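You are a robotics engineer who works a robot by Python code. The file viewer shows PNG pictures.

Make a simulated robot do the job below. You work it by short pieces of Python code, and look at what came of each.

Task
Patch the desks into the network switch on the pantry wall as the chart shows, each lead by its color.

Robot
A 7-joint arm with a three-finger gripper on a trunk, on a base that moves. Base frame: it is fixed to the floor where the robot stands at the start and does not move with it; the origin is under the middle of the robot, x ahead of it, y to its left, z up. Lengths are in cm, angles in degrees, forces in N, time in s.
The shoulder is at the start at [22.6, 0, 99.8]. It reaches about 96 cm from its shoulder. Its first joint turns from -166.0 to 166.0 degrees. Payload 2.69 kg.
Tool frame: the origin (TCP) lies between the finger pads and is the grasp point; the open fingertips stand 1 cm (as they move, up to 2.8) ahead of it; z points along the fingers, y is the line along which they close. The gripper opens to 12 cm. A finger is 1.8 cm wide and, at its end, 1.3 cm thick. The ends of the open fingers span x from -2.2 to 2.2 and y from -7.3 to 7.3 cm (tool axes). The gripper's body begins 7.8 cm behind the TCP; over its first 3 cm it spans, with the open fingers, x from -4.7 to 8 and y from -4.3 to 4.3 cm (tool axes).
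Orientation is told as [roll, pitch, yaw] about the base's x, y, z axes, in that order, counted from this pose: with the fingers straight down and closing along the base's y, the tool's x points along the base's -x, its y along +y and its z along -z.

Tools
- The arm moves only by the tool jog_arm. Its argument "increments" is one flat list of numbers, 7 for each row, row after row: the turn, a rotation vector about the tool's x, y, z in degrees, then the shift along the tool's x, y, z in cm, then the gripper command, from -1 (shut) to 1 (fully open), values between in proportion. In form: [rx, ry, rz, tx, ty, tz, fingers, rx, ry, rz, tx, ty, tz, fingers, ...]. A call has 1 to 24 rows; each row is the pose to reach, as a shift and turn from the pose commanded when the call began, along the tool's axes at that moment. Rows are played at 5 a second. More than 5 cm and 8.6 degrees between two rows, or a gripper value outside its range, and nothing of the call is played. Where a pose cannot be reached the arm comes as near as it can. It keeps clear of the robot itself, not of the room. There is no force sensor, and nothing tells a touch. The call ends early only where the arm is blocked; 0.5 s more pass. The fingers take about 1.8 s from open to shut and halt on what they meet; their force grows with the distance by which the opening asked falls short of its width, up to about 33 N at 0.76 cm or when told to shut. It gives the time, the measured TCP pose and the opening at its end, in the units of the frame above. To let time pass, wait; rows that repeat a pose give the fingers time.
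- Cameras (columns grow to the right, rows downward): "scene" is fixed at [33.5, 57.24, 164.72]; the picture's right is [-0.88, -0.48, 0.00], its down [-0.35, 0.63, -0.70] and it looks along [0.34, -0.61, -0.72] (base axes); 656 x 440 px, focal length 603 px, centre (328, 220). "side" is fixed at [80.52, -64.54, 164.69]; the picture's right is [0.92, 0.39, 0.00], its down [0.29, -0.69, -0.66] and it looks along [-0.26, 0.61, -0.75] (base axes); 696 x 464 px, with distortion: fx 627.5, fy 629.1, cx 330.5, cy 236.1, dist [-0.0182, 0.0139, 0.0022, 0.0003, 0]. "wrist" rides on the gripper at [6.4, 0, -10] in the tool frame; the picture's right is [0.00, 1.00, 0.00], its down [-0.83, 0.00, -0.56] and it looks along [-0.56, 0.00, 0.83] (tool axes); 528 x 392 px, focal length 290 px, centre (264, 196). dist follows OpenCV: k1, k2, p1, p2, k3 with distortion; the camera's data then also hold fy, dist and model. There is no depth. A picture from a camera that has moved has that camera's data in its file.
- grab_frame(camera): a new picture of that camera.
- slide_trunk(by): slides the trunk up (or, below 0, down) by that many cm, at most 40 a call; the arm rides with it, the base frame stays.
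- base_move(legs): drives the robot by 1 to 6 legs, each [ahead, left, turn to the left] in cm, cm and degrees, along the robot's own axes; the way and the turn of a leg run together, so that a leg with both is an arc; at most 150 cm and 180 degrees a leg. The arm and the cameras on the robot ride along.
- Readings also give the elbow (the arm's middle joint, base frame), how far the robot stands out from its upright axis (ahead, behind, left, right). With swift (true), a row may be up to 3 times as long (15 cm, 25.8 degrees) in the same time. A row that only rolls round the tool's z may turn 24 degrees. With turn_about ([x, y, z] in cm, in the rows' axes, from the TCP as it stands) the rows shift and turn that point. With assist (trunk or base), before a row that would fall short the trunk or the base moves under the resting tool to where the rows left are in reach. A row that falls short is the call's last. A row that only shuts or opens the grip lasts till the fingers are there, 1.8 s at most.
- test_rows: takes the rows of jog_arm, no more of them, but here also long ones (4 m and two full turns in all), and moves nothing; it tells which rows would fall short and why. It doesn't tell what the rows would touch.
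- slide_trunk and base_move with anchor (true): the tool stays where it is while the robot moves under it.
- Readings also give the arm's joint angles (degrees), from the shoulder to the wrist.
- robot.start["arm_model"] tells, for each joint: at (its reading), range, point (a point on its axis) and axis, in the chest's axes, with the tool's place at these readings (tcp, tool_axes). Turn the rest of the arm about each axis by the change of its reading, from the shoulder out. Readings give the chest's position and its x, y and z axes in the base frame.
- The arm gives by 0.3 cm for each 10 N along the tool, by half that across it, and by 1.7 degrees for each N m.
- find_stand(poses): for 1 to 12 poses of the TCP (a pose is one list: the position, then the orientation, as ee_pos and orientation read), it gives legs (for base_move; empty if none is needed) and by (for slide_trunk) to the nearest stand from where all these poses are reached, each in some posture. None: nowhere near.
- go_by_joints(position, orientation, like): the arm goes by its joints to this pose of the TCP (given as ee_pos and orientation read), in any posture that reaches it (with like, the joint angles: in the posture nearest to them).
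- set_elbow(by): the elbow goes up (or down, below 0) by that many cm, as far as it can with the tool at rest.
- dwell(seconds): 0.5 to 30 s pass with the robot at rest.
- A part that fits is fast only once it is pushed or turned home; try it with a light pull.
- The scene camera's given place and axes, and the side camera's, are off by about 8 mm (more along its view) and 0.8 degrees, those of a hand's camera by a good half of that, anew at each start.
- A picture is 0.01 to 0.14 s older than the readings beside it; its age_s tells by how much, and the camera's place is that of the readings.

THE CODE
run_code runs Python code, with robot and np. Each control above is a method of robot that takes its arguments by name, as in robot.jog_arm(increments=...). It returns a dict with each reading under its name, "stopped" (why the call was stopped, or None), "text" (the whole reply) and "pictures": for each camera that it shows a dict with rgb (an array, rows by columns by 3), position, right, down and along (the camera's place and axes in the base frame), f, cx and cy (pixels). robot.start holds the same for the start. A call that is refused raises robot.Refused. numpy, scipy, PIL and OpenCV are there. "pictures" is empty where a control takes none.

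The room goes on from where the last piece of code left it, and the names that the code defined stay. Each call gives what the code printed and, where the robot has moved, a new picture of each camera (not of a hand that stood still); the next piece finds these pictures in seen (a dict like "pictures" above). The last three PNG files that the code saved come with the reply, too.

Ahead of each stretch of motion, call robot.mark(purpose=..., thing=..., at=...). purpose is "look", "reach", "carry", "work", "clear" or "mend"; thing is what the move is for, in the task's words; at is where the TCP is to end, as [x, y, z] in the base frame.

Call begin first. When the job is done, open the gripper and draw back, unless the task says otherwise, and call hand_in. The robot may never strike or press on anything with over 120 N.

Request:
begin()

```text
The code runs in /workdir/runs/start0.
time: 0.0
ee_pos: [48.18, -28.25, 114.54]
orientation: [0.1, 0.0, -0.1]
gripper_width: 11.98
joint angles: [-12.1, 122.4, 56.1, 94.8, 50.8, 115.2, 78.1]
elbow: [52.18, 3.41, 120.89]
trunk travel left (down, up): [-57.5, 3.8]
robot x, y, heading: [0.18, -0.24, 0.1]
stands out: [59.1, 30.6, 30.6, 36.4]
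chest position: [12.65, 0.11, 99.69]
chest axes: [[1.0, 0.0, 0.0], [0.0, 1.0, 0.0], [0.0, 0.0, 1.0]]
at 0 s; pictures: scene, wrist, side
```

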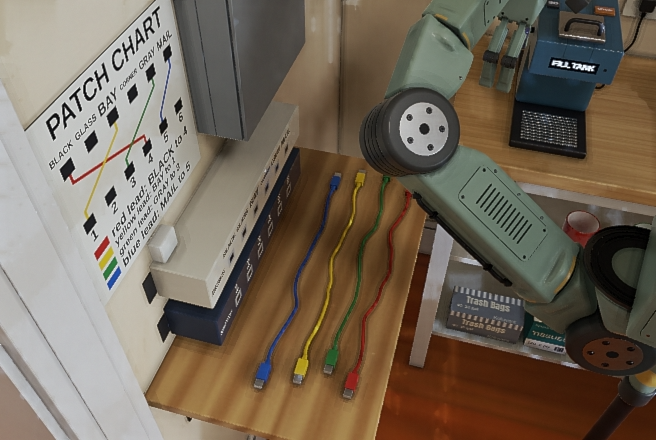

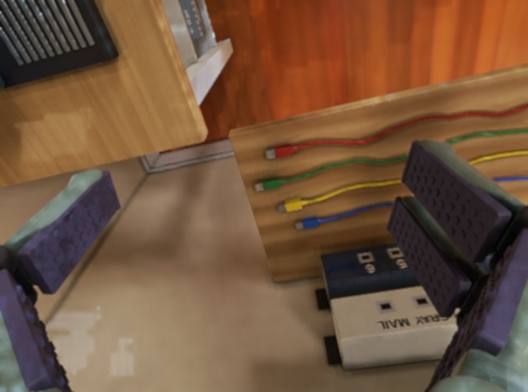

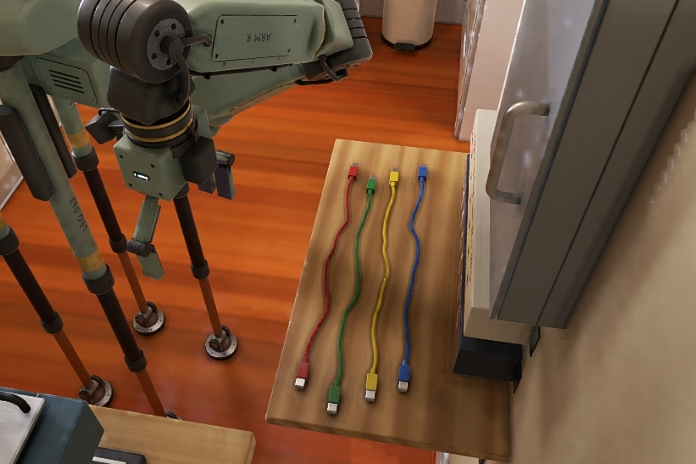

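```python
import numpy as np, cv2, json
from PIL import Image
s=robot.start
print(s.keys())
for k,v in s.items():
    if k not in('pictures',): print(k, v)
for k,p in s['pictures'].items():
    print(k,{a:b for a,b in p.items() if a!='rgb'}, p['rgb'].shape)
def crop(img,box,sc,name):
    x0,y0,x1,y1=box
    im=cv2.resize(img[y0:y1,x0:x1],None,fx=sc,fy=sc,interpolation=cv2.INTER_CUBIC)
    Image.fromarray(im).save(name)
P=s['pictures']
crop(P['scene']['rgb'],(10,0,220,310),4,'a.png')
crop(P['scene']['rgb'],(130,90,430,420),4,'b.png')
crop(P['wrist']['rgb'],(220,100,528,392),4,'c.png')
```

```text
dict_keys(['stopped', 'text', 'time', 'ee_pos', 'orientation', 'gripper_width', 'joint angles', 'elbow', 'trunk travel left (down, up)', 'robot x, y, heading', 'stands out', 'chest position', 'chest axes', 'pictures', 'arm_model'])
stopped None
text time: 0.0
ee_pos: [48.18, -28.25, 114.54]
orientation: [0.1, 0.0, -0.1]
gripper_width: 11.98
joint angles: [-12.1, 122.4, 56.1, 94.8, 50.8, 115.2, 78.1]
elbow: [52.18, 3.41, 120.89]
trunk travel left (down, up): [-57.5, 3.8]
robot x, y, heading: [0.18, -0.24, 0.1]
stands out: [59.1, 30.6, 30.6, 36.4]
chest position: [12.65, 0.11, 99.69]
chest axes: [[1.0, 0.0, 0.0], [0.0, 1.0, 0.0], [0.0, 0.0, 1.0]]
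time 0.0
ee_pos [48.18, -28.25, 114.54]
orientation [0.1, 0.0, -0.1]
gripper_width 11.98
joint angles [-12.1, 122.4, 56.1, 94.8, 50.8, 115.2, 78.1]
elbow [52.18, 3.41, 120.89]
trunk travel left (down, up) [-57.5, 3.8]
robot x, y, heading [0.18, -0.24, 0.1]
stands out [59.1, 30.6, 30.6, 36.4]
chest position [12.65, 0.11, 99.69]
chest axes [[1.0, 0.0, 0.0], [0.0, 1.0, 0.0], [0.0, 0.0, 1.0]]
arm_model {'at': [-12.11, 122.35, 56.09, 94.76, 50.77, 115.16, 78.14], 'range': [[-164.0, 164.0], [-66.0, 124.0], [-147.0, 147.0], [2.0, 147.0], [-164.0, 164.0], [-115.0, 115.0], [-172.0, 172.0]], 'point': [[10.0, 0.0, 10.0], [10.0, 0.0, 0.0], [18.92, 1.91, 5.78], [39.32, 3.29, 20.93], [40.05, -6.54, 27.85], [35.5, -28.23, 38.25], [35.5, -28.23, 31.25]], 'axis': [[0.0, 0.0, -1.0], [0.2097, -0.9778, 0.0], [0.826, 0.1772, 0.5351], [0.5513, -0.4523, -0.7011], [-0.1859, -0.8858, 0.4252], [0.9787, -0.2054, 0.0], [0.0, 0.0, -1.0]], 'slides': [False, False, False, False, False, False, False], 'tcp': [35.5, -28.23, 14.71], 'tool_axes': [[-1.0, -0.0001, 0.0], [-0.0001, 1.0, 0.0], [0.0, 0.0, -1.0]]}
scene {'position': array([ 33.5 ,  57.24, 164.72]), 'right': array([-0.8758, -0.4827,  0.    ]), 'down': array([-0.3464,  0.6285, -0.6965]), 'along': array([ 0.3362, -0.61  , -0.7176]), 'f': 603.2, 'cx': 328.0, 'cy': 220.0, 'age_s': 0.042} (440, 656, 3)
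wrist {'position': array([ 41.75, -28.23, 124.51]), 'right': array([-4.9e-03,  1.0e+00, -9.0e-04]), 'down': array([0.8308, 0.0046, 0.5565]), 'along': array([ 0.5565,  0.0019, -0.8308]), 'f': 290.3, 'cx': 264.0, 'cy': 196.0, 'age_s': 0.028} (392, 528, 3)
side {'position': array([ 80.52, -64.54, 164.69]), 'right': array([0.9211, 0.3893, 0.    ]), 'down': array([ 0.293 , -0.6933, -0.6584]), 'along': array([-0.2563,  0.6064, -0.7527]), 'f': 627.5, 'cx': 330.5, 'cy': 236.1, 'fy': 629.1, 'dist': array([-0.0182,  0.0139,  0.0022,  0.0003,  0.    ]), 'model': 'radial', 'age_s': 0.024} (464, 696, 3)
at 0 s; pictures: a.png, b.png, c.png
```

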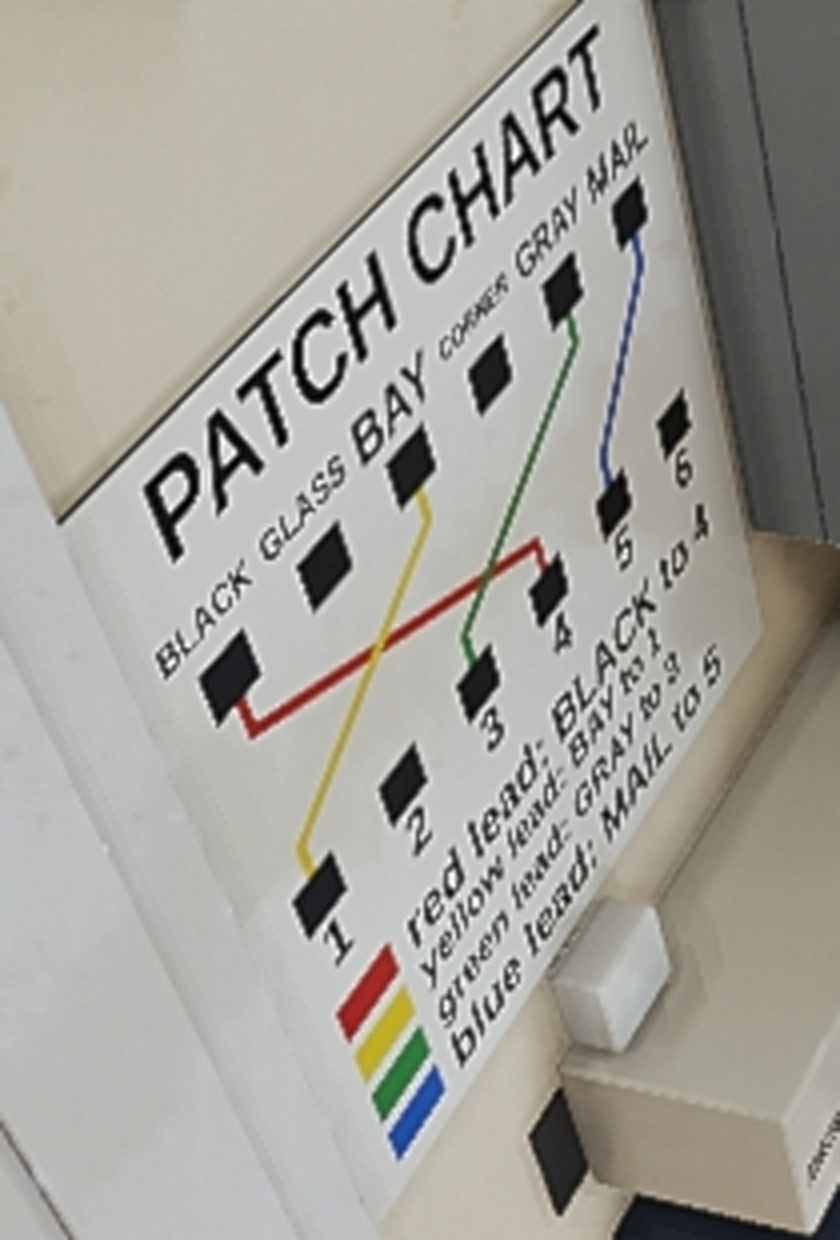

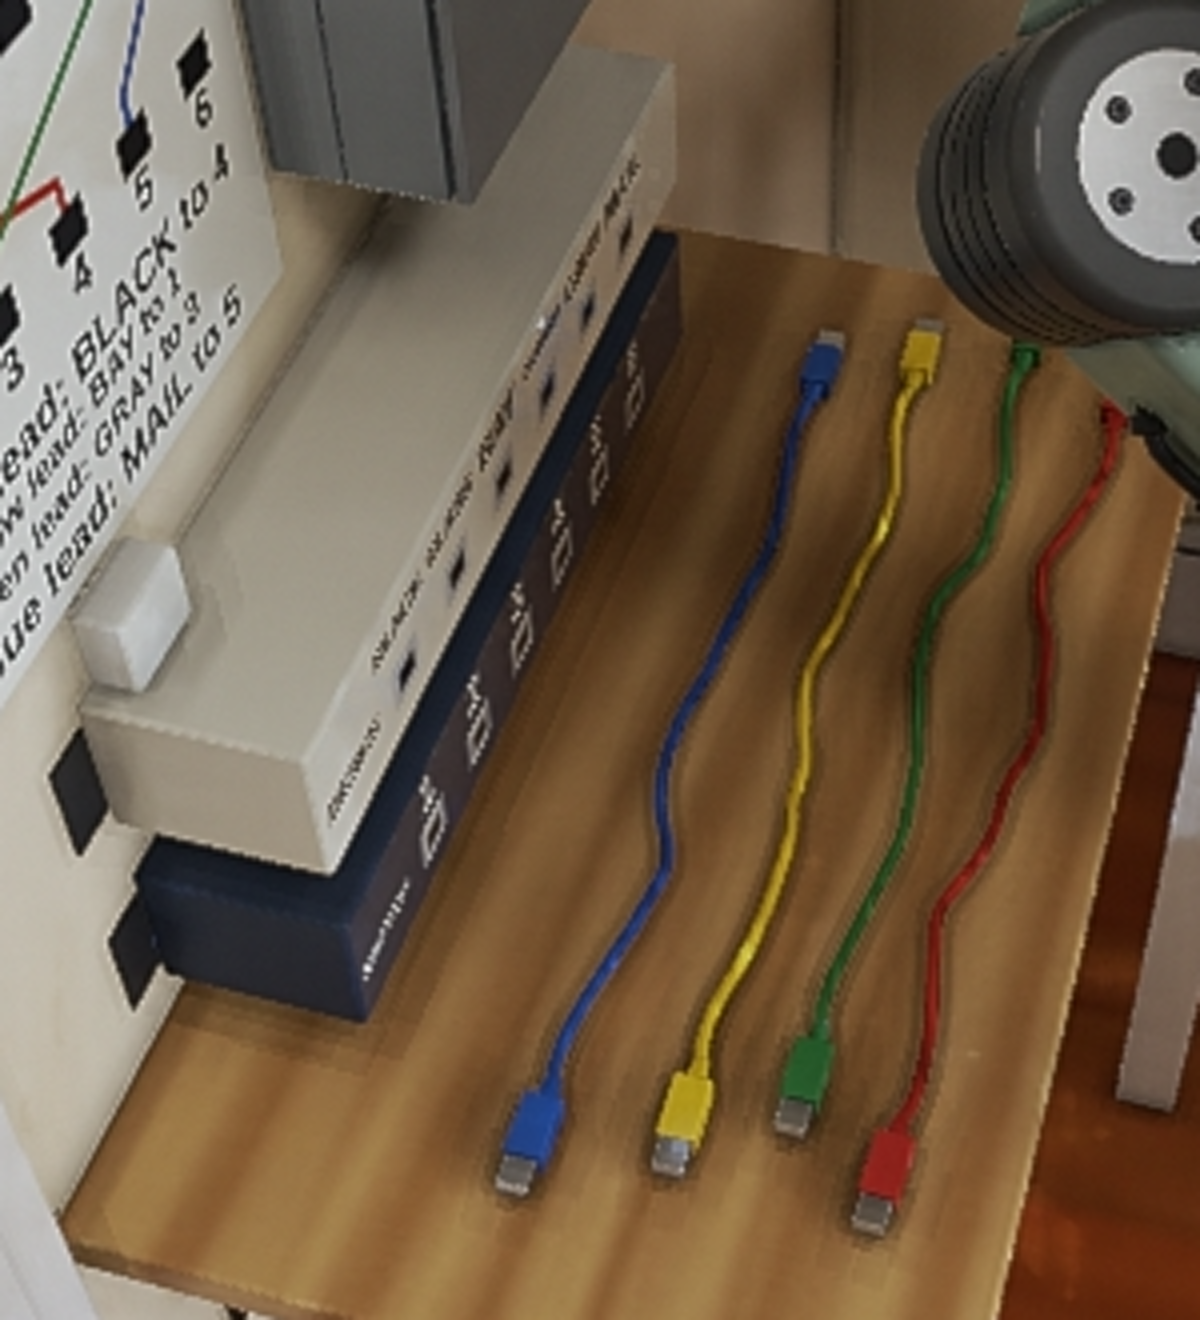

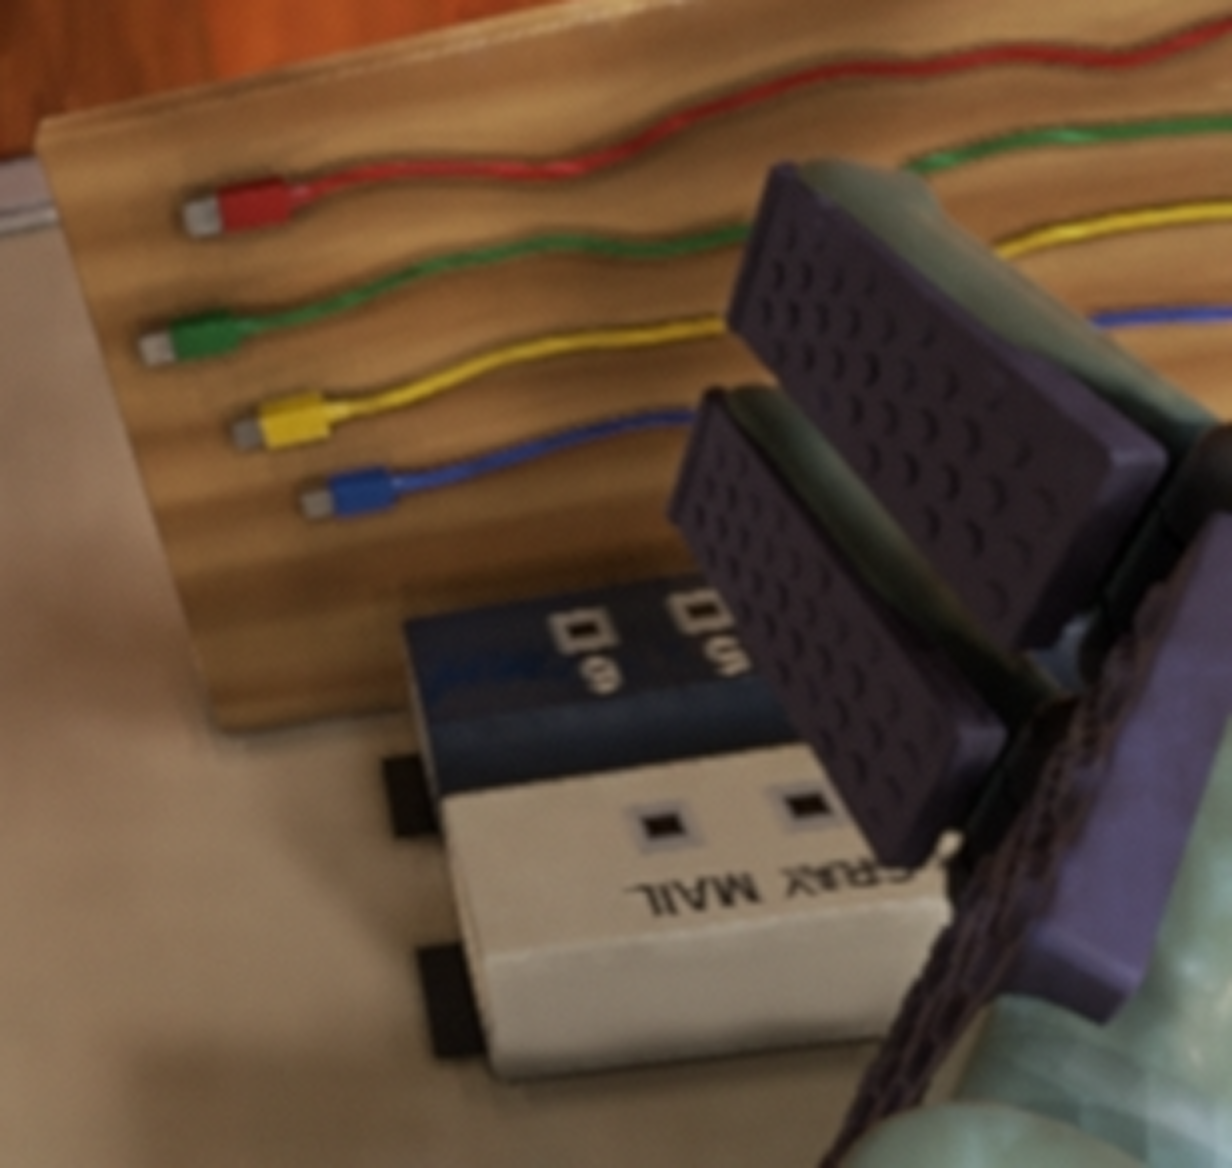

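```python
crop(P['side']['rgb'],(310,125,500,225),7,'a.png')
crop(P['side']['rgb'],(255,310,545,464),5,'b.png')
crop(P['scene']['rgb'],(230,340,390,430),8,'c.png')
print([m for m in dir(robot) if not m.startswith('_')])
```

```text
['Refused', 'start']
at 0 s; pictures: a.png, b.png, c.png
```

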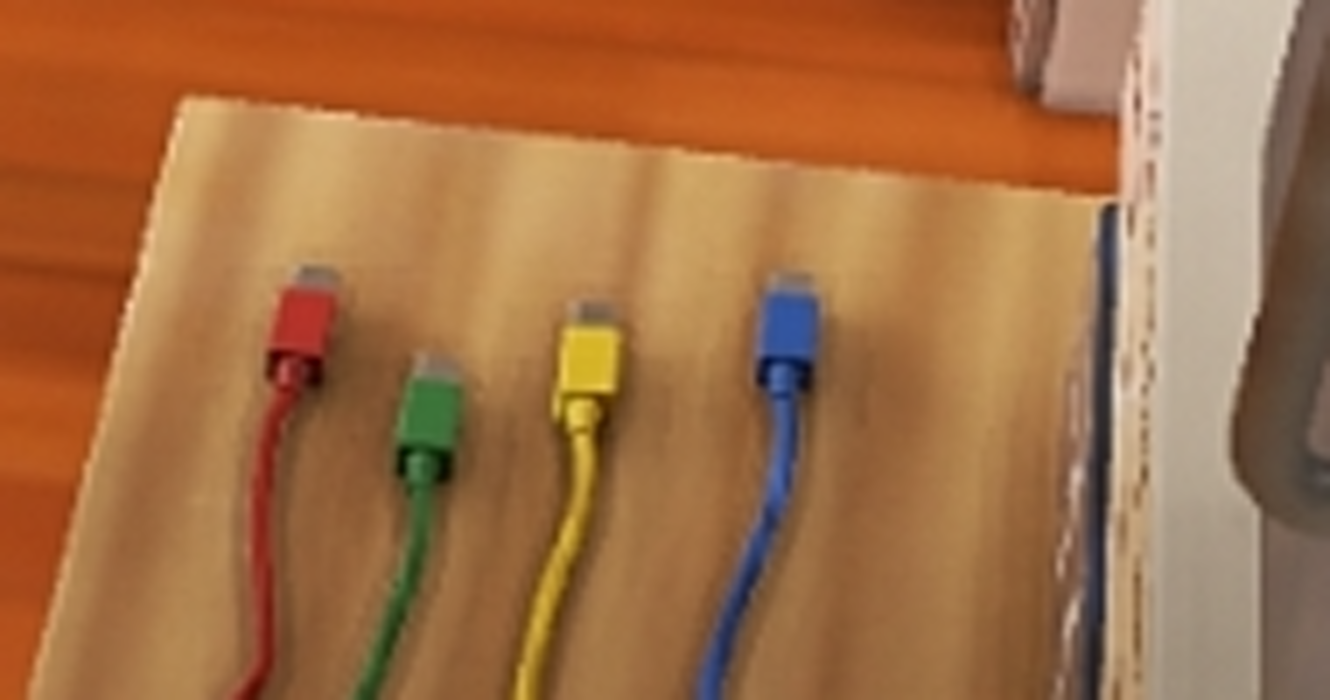

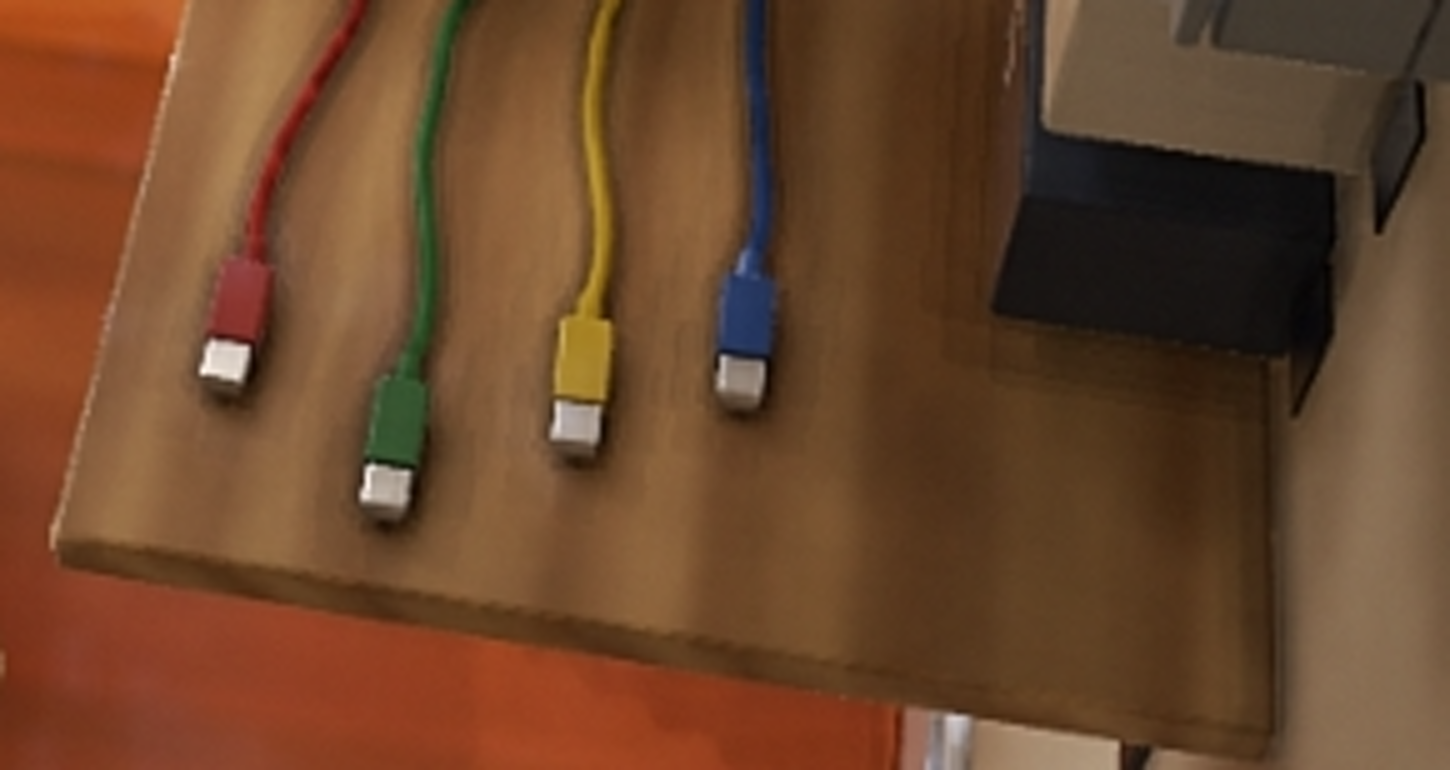

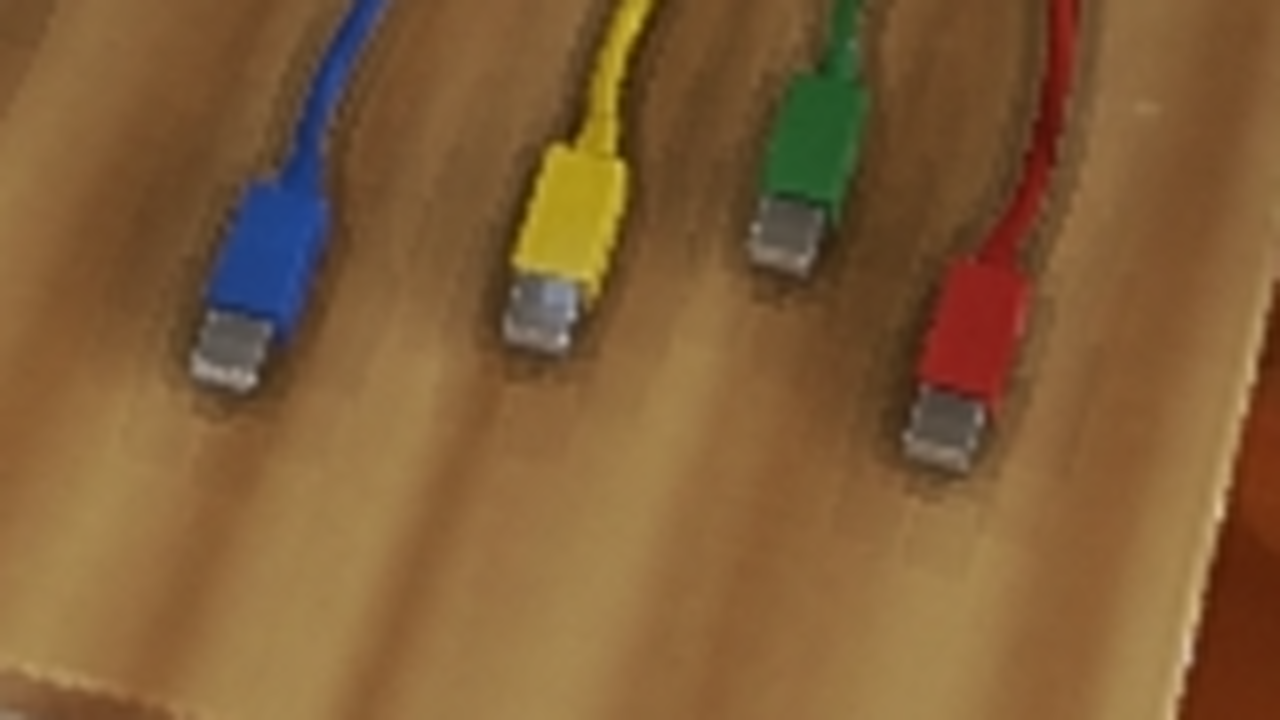

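```python
from scipy.spatial.transform import Rotation as Rot
from scipy.optimize import least_squares
np.set_printoptions(precision=2,suppress=True,linewidth=160)
def camR(c): 
    M=np.array([c['right'],c['down'],c['along']]).T
    U,_,Vt=np.linalg.svd(M); return U@Vt
def ray(c,u,v):
    x=(u-c['cx'])/c['f']; y=(v-c['cy'])/c.get('fy',c['f'])
    if 'dist' in c:
        K=np.array([[c['f'],0,c['cx']],[0,c['fy'],c['cy']],[0,0,1]])
        x,y=cv2.undistortPoints(np.array([[[u,v]]],float),K,np.array(c['dist'],float))[0,0]
    d=camR(c)@np.array([x,y,1.]); return np.array(c['position'],float),d/np.linalg.norm(d)
def proj(c,X):
    X=np.atleast_2d(X); q=(X-c['position'])@camR(c); x=q[:,0]/q[:,2]; y=q[:,1]/q[:,2]
    if 'dist' in c:
        k1,k2,p1,p2,k3=c['dist']; r2=x*x+y*y; g=1+k1*r2+k2*r2*r2+k3*r2**3
        x,y=x*g+2*p1*x*y+p2*(r2+2*x*x), y*g+p1*(r2+2*y*y)+2*p2*x*y
    return np.c_[x*c['f']+c['cx'],y*c.get('fy',c['f'])+c['cy']]
def tri(obs):
    A=np.zeros((3,3));b=np.zeros(3);rs=[ray(c,*uv) for c,uv in obs]
    for o,d in rs:
        M=np.eye(3)-np.outer(d,d);A+=M;b+=M@o
    X=np.linalg.solve(A,b)
    return X,[round(float(np.linalg.norm(np.cross(X-o,d))),2) for o,d in rs]
def onz(c,uv,z):
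    o,d=ray(c,*uv); return o+d*(z-o[2])/d[2]
sc,sd,w0=P['scene'],P['side'],P['wrist']
f=lambda x0,y0,s:(lambda X,Y:(x0+X/s,y0+Y/s))
sA=f(310,125,7); sB=f(255,310,5); cC=f(230,340,8); cB=f(130,90,4); wC=f(220,100,4)
pts={
'redL':[(sc,cC(972,326)),(sd,sA(305,318))],
'grnL':[(sc,cC(814,138)),(sd,sA(430,413))],
'yelL':[(sc,cC(568,212)),(sd,sA(590,358))],
'bluL':[(sc,cC(264,250)),(sd,sA(790,323))],
'redR':[(sd,sB(240,300)),(w0,wC(253,205))],
'grnR':[(sd,sB(397,420)),(w0,wC(206,338))],
'yelR':[(sd,sB(584,358)),(w0,wC(294,424)),(sc,cB(921,350))],
'bluR':[(sd,sB(748,315)),(w0,wC(362,493)),(sc,cB(823,362))],
'shelfFR':[(sd,sB(55,535)),(w0,wC(42,122))],
'shelfBR':[(sd,sB(1272,735)),(w0,wC(215,730))],
'swBR':[(sd,sB(993,312)),(w0,wC(405,622)),(sc,cB(682,325))],
'swTR':[(sd,sB(1025,197)),(sc,cB(678,235))],
'panBR':[(sd,sB(1045,128)),(w0,wC(442,800))],
'MAIL':[(w0,wC(662,826)),(sc,cB(626,240))],
'GRAY':[(w0,wC(806,805)),(sc,cB(588,312))],
'6':[(w0,wC(582,630)),(sc,cB(637,405))],
'5':[(w0,wC(702,611)),(sc,cB(600,482))],
'panTR':[(w0,wC(482,958)),(sc,cB(672,66))],
}
for k,o in pts.items(): print(k,*tri(o))
```

```text
redL [51.52 16.37 85.06] [0.51, 0.51]
grnL [55.88 14.32 85.06] [0.56, 0.56]
yelL [59.07 17.93 85.09] [0.61, 0.61]
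bluL [63.54 21.33 85.1 ] [0.65, 0.65]
redR [ 59.82 -25.42  85.75] [0.05, 0.05]
grnR [ 65.37 -27.08  85.9 ] [0.12, 0.12]
yelR [ 69.88 -23.21  85.73] [0.55, 0.17, 0.69]
bluR [ 73.63 -20.09  85.66] [0.54, 0.21, 0.72]
shelfFR [ 57.55 -33.06  83.75] [0.07, 0.07]
shelfBR [ 89.41 -26.09  85.04] [0.06, 0.06]
swBR [ 80.09 -17.83  86.9 ] [0.73, 0.23, 0.85]
swTR [ 80.1  -17.76  92.77] [0.76, 0.76]
panBR [ 79.44 -18.11  96.45] [0.21, 0.21]
MAIL [ 78.84 -10.34  98.32] [0.17, 0.17]
GRAY [77.65 -5.46 98.35] [0.23, 0.23]
6 [ 78.85 -10.43  88.52] [0.16, 0.16]
5 [77.75 -5.44 88.42] [0.15, 0.15]
panTR [ 80.68 -17.52 102.28] [0.16, 0.16]
at 0 s; pictures: none, as the robot has not moved
```

```python
ang=np.radians(12.3); N=np.array([np.cos(ang),np.sin(ang),0]); T=np.array([-np.sin(ang),np.cos(ang),0]); Z=np.array([0,0,1.])
W=lambda X:np.array([X@N,X@T,X[2]])
def onpl(c,uv,n,d):
    o,r=ray(c,*uv); return o+r*(d-o@n)/(r@n)
for k,o in pts.items(): print(k,W(tri(o)[0]))
wall=81.8
a=onpl(sc,cB(277,170),N,wall); print('cab BL back',W(a))
print('cab BL front',W(onpl(sc,cB(468,203),T,a@T)))
print('cab front bottom edge pt',W(onz(sc,(305,40),a[2])))
b=onpl(sd,(566,328),N,wall); print('cab BR back',W(b))
print('cab BR front',W(onpl(sd,(490,318),T,b@T)))
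print('handle', W(onpl(sd,(516,199),N,75.5)),W(onpl(sd,(548,108),N,75.5)))
for nm,uv in dict(panTLback=cB(80,705),panBLback=cB(118,822),swTLb=cB(135,885),swBLb=cB(168,970),shelfBL=cB(62,1215),chartBL=(106,306),chartBR=(201,158)).items(): print(nm,W(onpl(sc,uv,N,wall)))
for nm,uv in dict(panTL=cB(305,765),panBL=cB(333,872),swBL=cB(365,1020),BLACK=cB(407,672),GLASS=cB(457,570),BAY=cB(503,478),s1=cB(433,835)).items(): print(nm,W(onpl(sc,uv,N,74.8)))
crop(P['side']['rgb'],(60,60,280,300),4,'a.png')
crop(P['scene']['rgb'],(430,0,600,120),6,'b.png')
crop(P['side']['rgb'],(440,0,696,400),3,'c.png')
```

```text
redL [53.83  5.02 85.06]
grnL [57.65  2.09 85.06]
yelL [61.53  4.93 85.09]
bluL [66.62  7.31 85.1 ]
redR [ 53.03 -37.58  85.75]
grnR [ 58.1  -40.39  85.9 ]
yelR [ 63.33 -37.57  85.73]
bluR [ 67.66 -35.32  85.66]
shelfFR [ 49.19 -44.56  83.75]
shelfBR [ 81.8  -44.54  85.04]
swBR [ 74.46 -34.48  86.9 ]
swTR [ 74.47 -34.42  92.77]
panBR [ 73.76 -34.62  96.45]
MAIL [ 74.83 -26.9   98.32]
GRAY [ 74.71 -21.88  98.35]
6 [ 74.82 -26.99  88.52]
5 [ 74.81 -21.88  88.42]
panTR [ 75.09 -34.3  102.28]
cab BL back [ 81.8  -11.41 112.19]
cab BL front [ 74.54 -11.41 112.35]
cab front bottom edge pt [ 75.44 -40.04 112.19]
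cab BR back [ 81.8  -41.97 111.33]
cab BR front [ 74.31 -41.97 111.05]
handle [ 75.5  -31.4  117.97] [ 75.5  -32.73 130.68]
panTLback [ 81.8    6.76 103.67]
panBLback [81.8   6.79 97.38]
swTLb [81.8   6.98 93.91]
swBLb [81.8   6.74 88.17]
shelfBL [81.8  15.9  85.91]
chartBL [ 81.8   15.98 107.03]
chartBR [ 81.8  -10.57 108.19]
panTL [ 74.8    5.32 101.28]
panBL [74.8   5.13 95.  ]
swBL [74.8   5.27 85.68]
BLACK [74.8  -2.28 97.53]
GLASS [74.8  -7.22 97.92]
BAY [ 74.8  -12.06  98.21]
s1 [74.8  -2.08 87.9 ]
at 0 s; pictures: a.png, b.png, c.png
```

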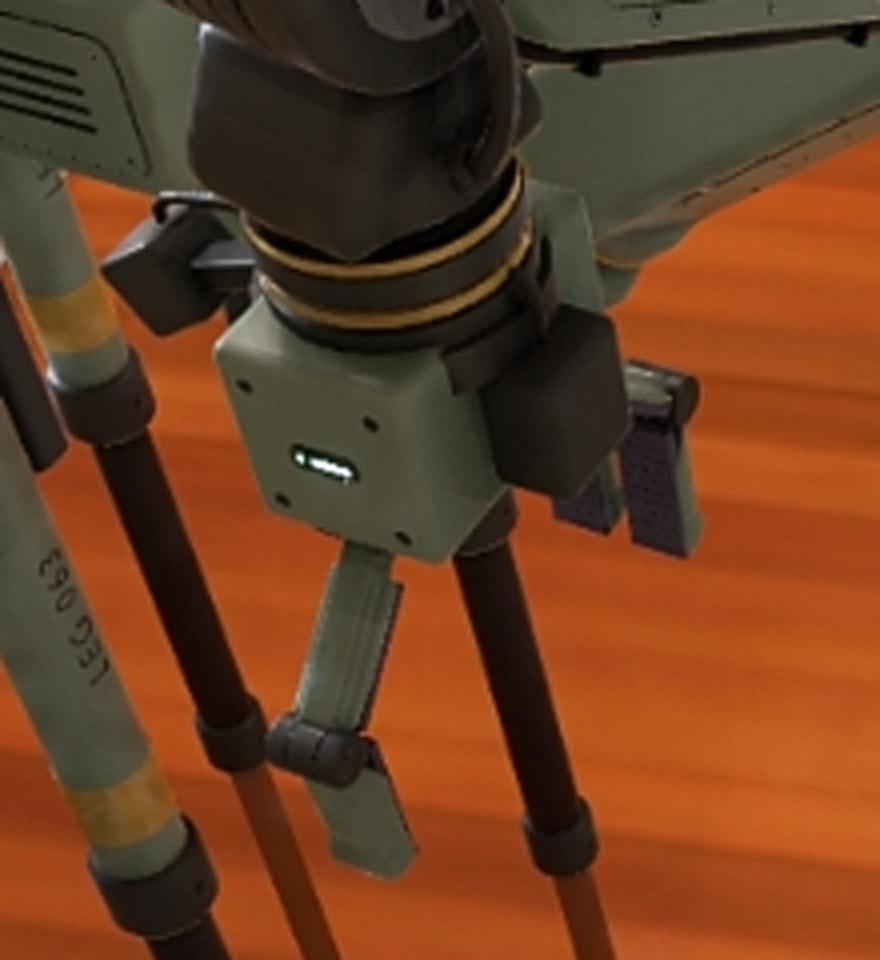

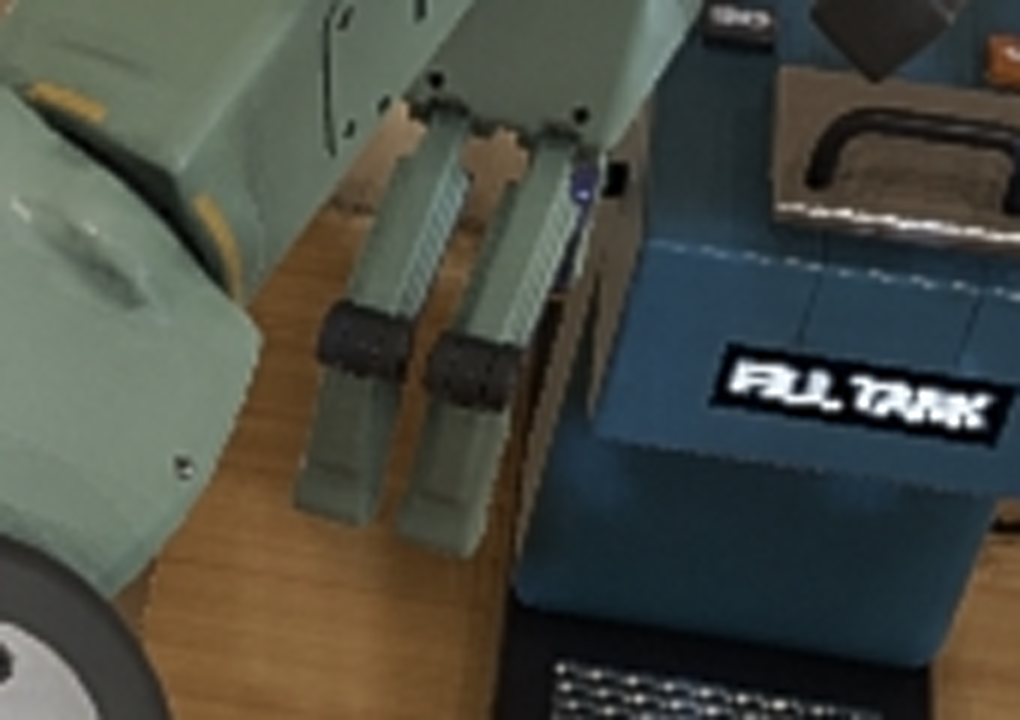

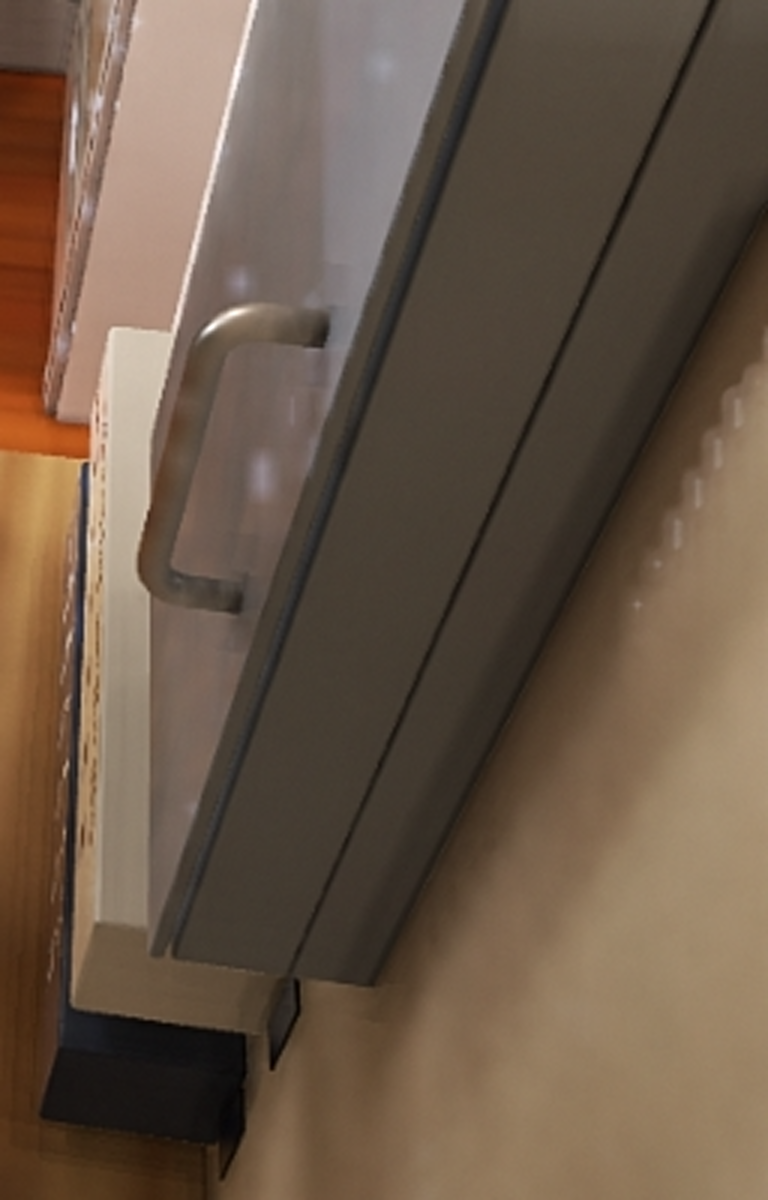

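```python
R0=np.diag([-1.,1,-1])
def Rof(o): return Rot.from_euler('xyz',o,degrees=True).as_matrix()@R0
def oof(R): return Rot.from_matrix(R@R0.T).as_euler('xyz',degrees=True)
p0=np.array(s['ee_pos']);Rs=Rof(s['orientation'])
def overlay(c,box,scl,segs,name=None,img=None):
    x0,y0,x1,y1=box
    im=cv2.resize((c['rgb'] if img is None else img)[y0:y1,x0:x1],None,fx=scl,fy=scl,interpolation=cv2.INTER_CUBIC).copy()
    for sg in segs:
        Pn,col=sg
        uv=(proj(c,np.array(Pn))-[x0,y0])*scl
        q=np.round((uv-0.5)*16).astype(int)
        if len(q)==1: cv2.circle(im,tuple(int(v) for v in q[0]),40,col,1,cv2.LINE_AA,4)
        for i in range(len(q)-1): cv2.line(im,tuple(int(v) for v in q[i]),tuple(int(v) for v in q[i+1]),col,1,cv2.LINE_AA,4)
    if name: Image.fromarray(im).save(name)
    return im
def boxsegs(p,R,lo,hi,col):
    out=[]
    for ax in range(3):
        o=[i for i in range(3) if i!=ax]
        for a in(lo[o[0]],hi[o[0]]):
            for b in(lo[o[1]],hi[o[1]]):
                q=np.zeros((2,3));q[:,o[0]]=a;q[:,o[1]]=b;q[:,ax]=[lo[ax],hi[ax]]
                out.append((p+q@R.T,col))
    return out
sg=boxsegs(p0,Rs,(-2.7,-4.3,-14),(2.7,4.3,-7.8),(255,255,0))+boxsegs(p0,Rs,(-4.7,-1.5,-14),(-2.7,1.5,-10),(0,255,255))+boxsegs(p0,Rs,(-.9,-7.3,-3),(.9,-6,1),(255,0,255))+boxsegs(p0,Rs,(-2.2,6,-3),(2.2,7.3,1),(255,0,255))
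overlay(sd,(60,20,280,300),4,sg,'a.png')
overlay(sc,(430,0,600,120),6,sg,'b.png')
overlay(w0,(0,0,528,392),2,boxsegs(p0,Rs,(-.9,-7.3,-3),(.9,-6,1),(255,0,255))+boxsegs(p0,Rs,(-2.2,6,-3),(-.4,7.3,1),(255,0,255))+boxsegs(p0,Rs,(.4,6,-3),(2.2,7.3,1),(255,0,255)),'c.png')
print('handle', W(onpl(sd,(520,199),N,74.3)),W(onpl(sd,(549,109),N,74.3)))
```

```text
handle [ 74.3  -38.5  124.82] [ 74.3  -38.55 134.76]
at 0 s; pictures: a.png, b.png, c.png
```

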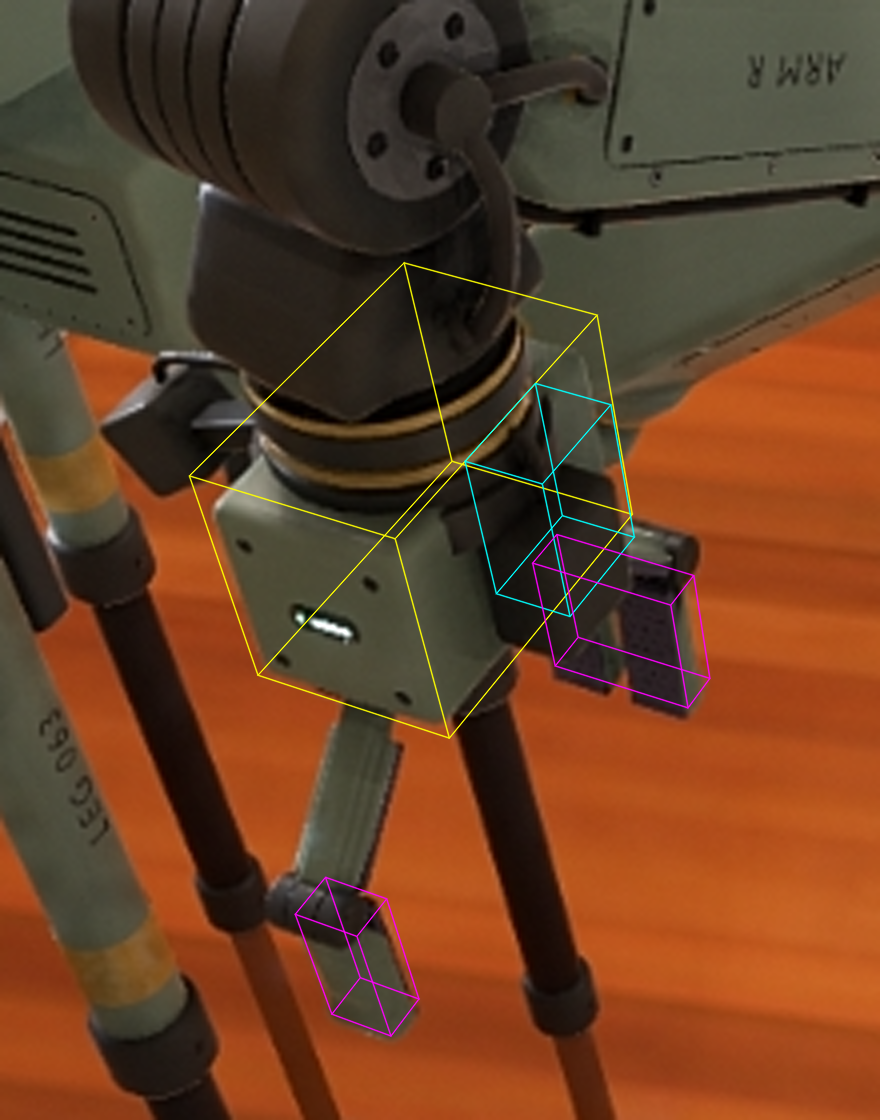

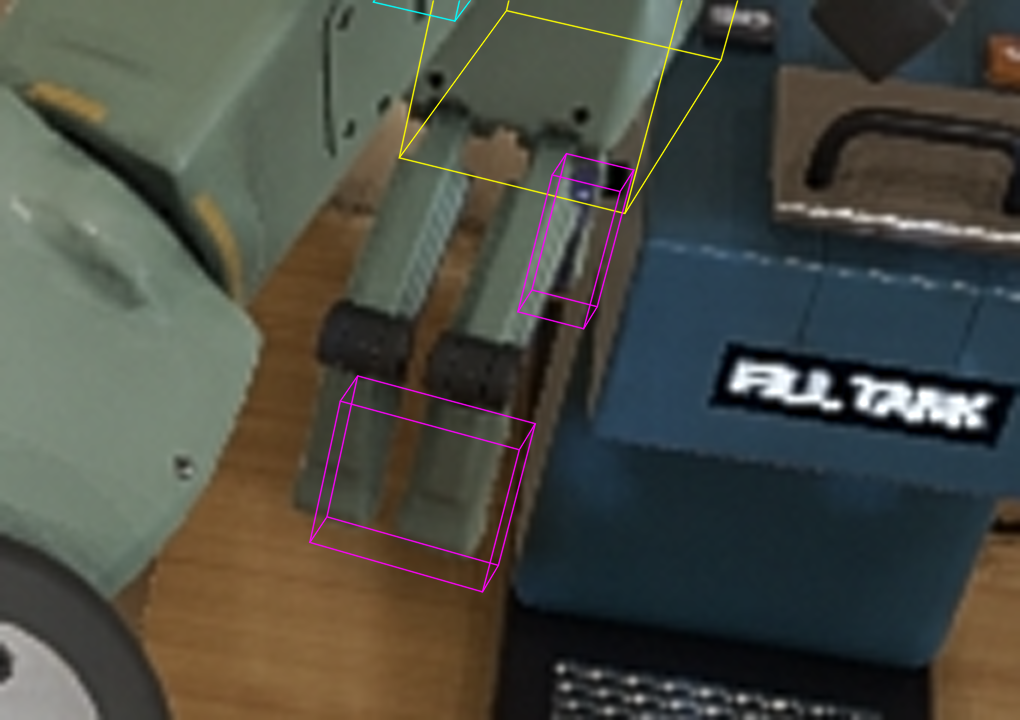

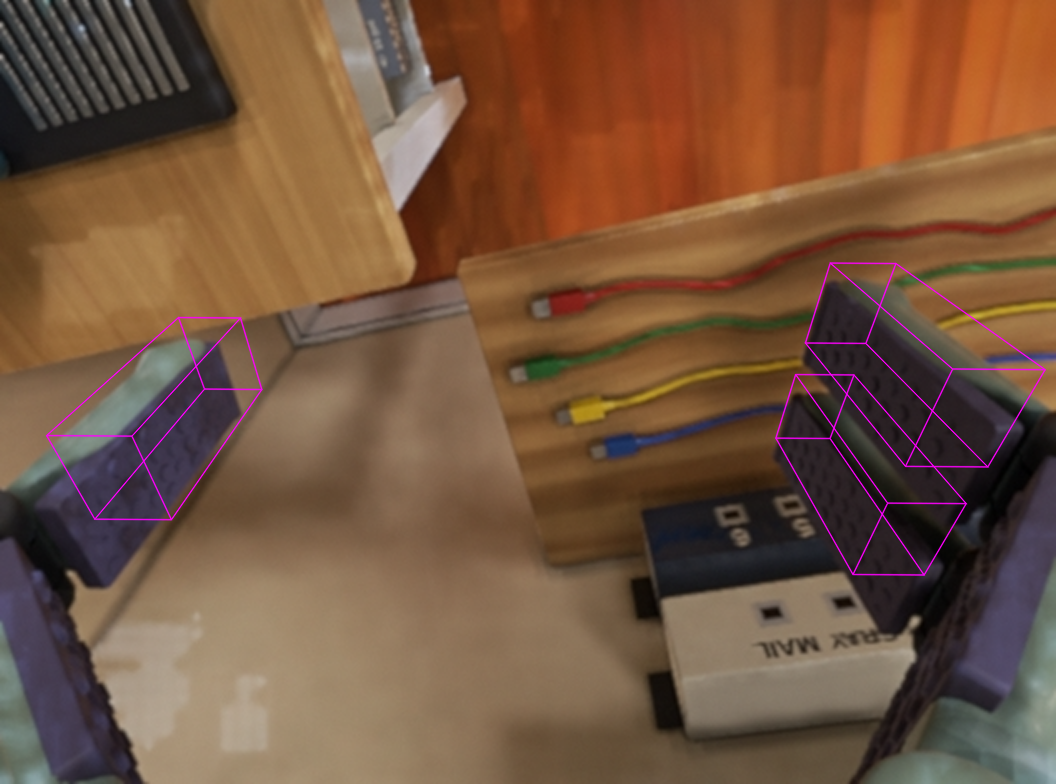

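```python
from scipy.interpolate import CubicSpline, PchipInterpolator
def Rw(yaw,tilt,roll=0.):
    return (Rot.from_euler('z',yaw,degrees=True)*Rot.from_euler('x',roll,degrees=True)*Rot.from_euler('y',-tilt,degrees=True)).as_matrix()@R0
def angs(R):
    y,r,t=Rot.from_matrix(R@R0.T).as_euler('ZXY',degrees=True); return np.array([y,-t,r])
B=lambda n,t,z:n*N+t*T+z*Z
g_of=lambda w:float(np.clip(w/6-1,-1,1))
ST=dict(p=p0.copy(),R=Rs.copy(),w=12.0,last=s)
LOG=[dict(p=p0,R=Rs,pics=P,w=11.98,name='start')]
def path(wps,step=3.5,astep=7.0,ease=True,nmin=1):
    """wps: (pos,(yaw,tilt,roll),opening) ; smooth curve from the commanded pose"""
    K=[np.r_[ST['p'],angs(ST['R']),ST['w']]]+[np.r_[p,a,w] for p,a,w in wps]
    K=np.array(K)
    d=np.maximum(np.maximum(np.linalg.norm(np.diff(K[:,:3],axis=0),axis=1)/step,np.linalg.norm(np.diff(K[:,3:6],axis=0),axis=1)/astep),1e-3)
    u=np.r_[0,np.cumsum(d)]
    KW=K.copy(); KW[:,0]=K[:,:3]@N; KW[:,1]=K[:,:3]@T
    F=PchipInterpolator(u,KW) if len(K)>2 else (lambda x:KW[0]+np.outer(np.atleast_1d(x)/u[-1],KW[1]-KW[0]))
    uu=np.linspace(0,u[-1],400);Q=F(uu)
    c=np.maximum(np.maximum(np.linalg.norm(np.diff(Q[:,:3],axis=0),axis=1)/step,np.linalg.norm(np.diff(Q[:,3:6],axis=0),axis=1)/astep),1e-9)
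    c=np.r_[0,np.cumsum(c)]
    n=max(nmin,int(np.ceil(c[-1]+(1.0 if ease and c[-1]>1.5 else 0)-1e-6)))
    v=np.ones(n)
    if ease and n>=3: v[0]=0.55; v[-1]=0.45
    Q=F(np.interp(np.cumsum(v)/v.sum()*c[-1],c,uu))
    return [(B(*q[:3]),Rw(*q[3:6]),q[6]) for q in Q]
def rows(poses):
    out=[]
    for p,R,w in poses:
        out+=list(Rot.from_matrix(ST['R'].T@R).as_rotvec(degrees=True))+list(ST['R'].T@(p-ST['p']))+[g_of(w)]
    return [float(x) for x in out]
def report(r,name):
    p=np.array(r['ee_pos']);R=Rof(r['orientation']);ST['last']=r
    LOG.append(dict(p=p,R=R,pics=r['pictures'],w=r['gripper_width'],name=name,cp=ST['p'].copy(),cR=ST['R'].copy()))
    print(len(LOG)-1,name,'t',r['time'],'stopped',r['stopped'],'| ntz',W(p),'err',W(p-ST['p']),'ang',angs(R),'aerr',angs(R)-angs(ST['R']),'w',r['gripper_width'])
    print('   joints',r['joint angles'],'elbow',W(np.array(r['elbow'])),'trunk',r['trunk travel left (down, up)'],list(r['pictures']))
def play(poses,name='',**kw):
    assert len(poses)<=24,len(poses)
    r=robot.jog_arm(increments=rows(poses),**kw)
    ST['p'],ST['R'],ST['w']=poses[-1][0].copy(),poses[-1][1].copy(),poses[-1][2]
    report(r,name)
    if r['stopped']: print(r['text'])
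    return r
def test(poses):
    r=robot.test_rows(increments=rows(poses)); print(r['text'])
y0=12.3
seq=[(B(56,-22,104),Rw(y0+10,15),12),(B(61,-5,100),Rw(60,15),8),(B(66.6,6,87.3),Rw(y0+90,15),4),(B(64,-21.9,92),Rw(y0,15),1),(B(72,-21.9,90.7),Rw(y0,15),1),(B(62,-30,96),Rw(y0-45,15),4),(B(67.6,-34,87.3),Rw(y0-90,15),4),(B(64,-27,100.5),Rw(y0,15),1),(B(72,-27,100.5),Rw(y0,15),1),(B(61.5,4,95),Rw(y0+90,15),4),(B(61.5,4,87.3),Rw(y0+90,15),4),(B(72,-1.7,90.7),Rw(y0,15),1),(B(53,-36,87.3),Rw(y0-90,15),4),(B(72,-16.8,90.7),Rw(y0,15),1)]
test(seq[:7]); test(seq[:9])
```

```text
would fall short: row 7 (row 7: joint 7 at its end (1 is at the shoulder); short by 3.7 cm and 16.0 degrees; another posture of the arm reaches the last pose; with assist the robot looks for a place from which the rows are in reach)
would fall short: row 7, 8 (row 7: joint 7 at its end (1 is at the shoulder); short by 3.7 cm and 16.0 degrees; another posture of the arm reaches the last pose; with assist the robot looks for a place from which the rows are in reach)
at 0 s; pictures: scene, wrist, side
```

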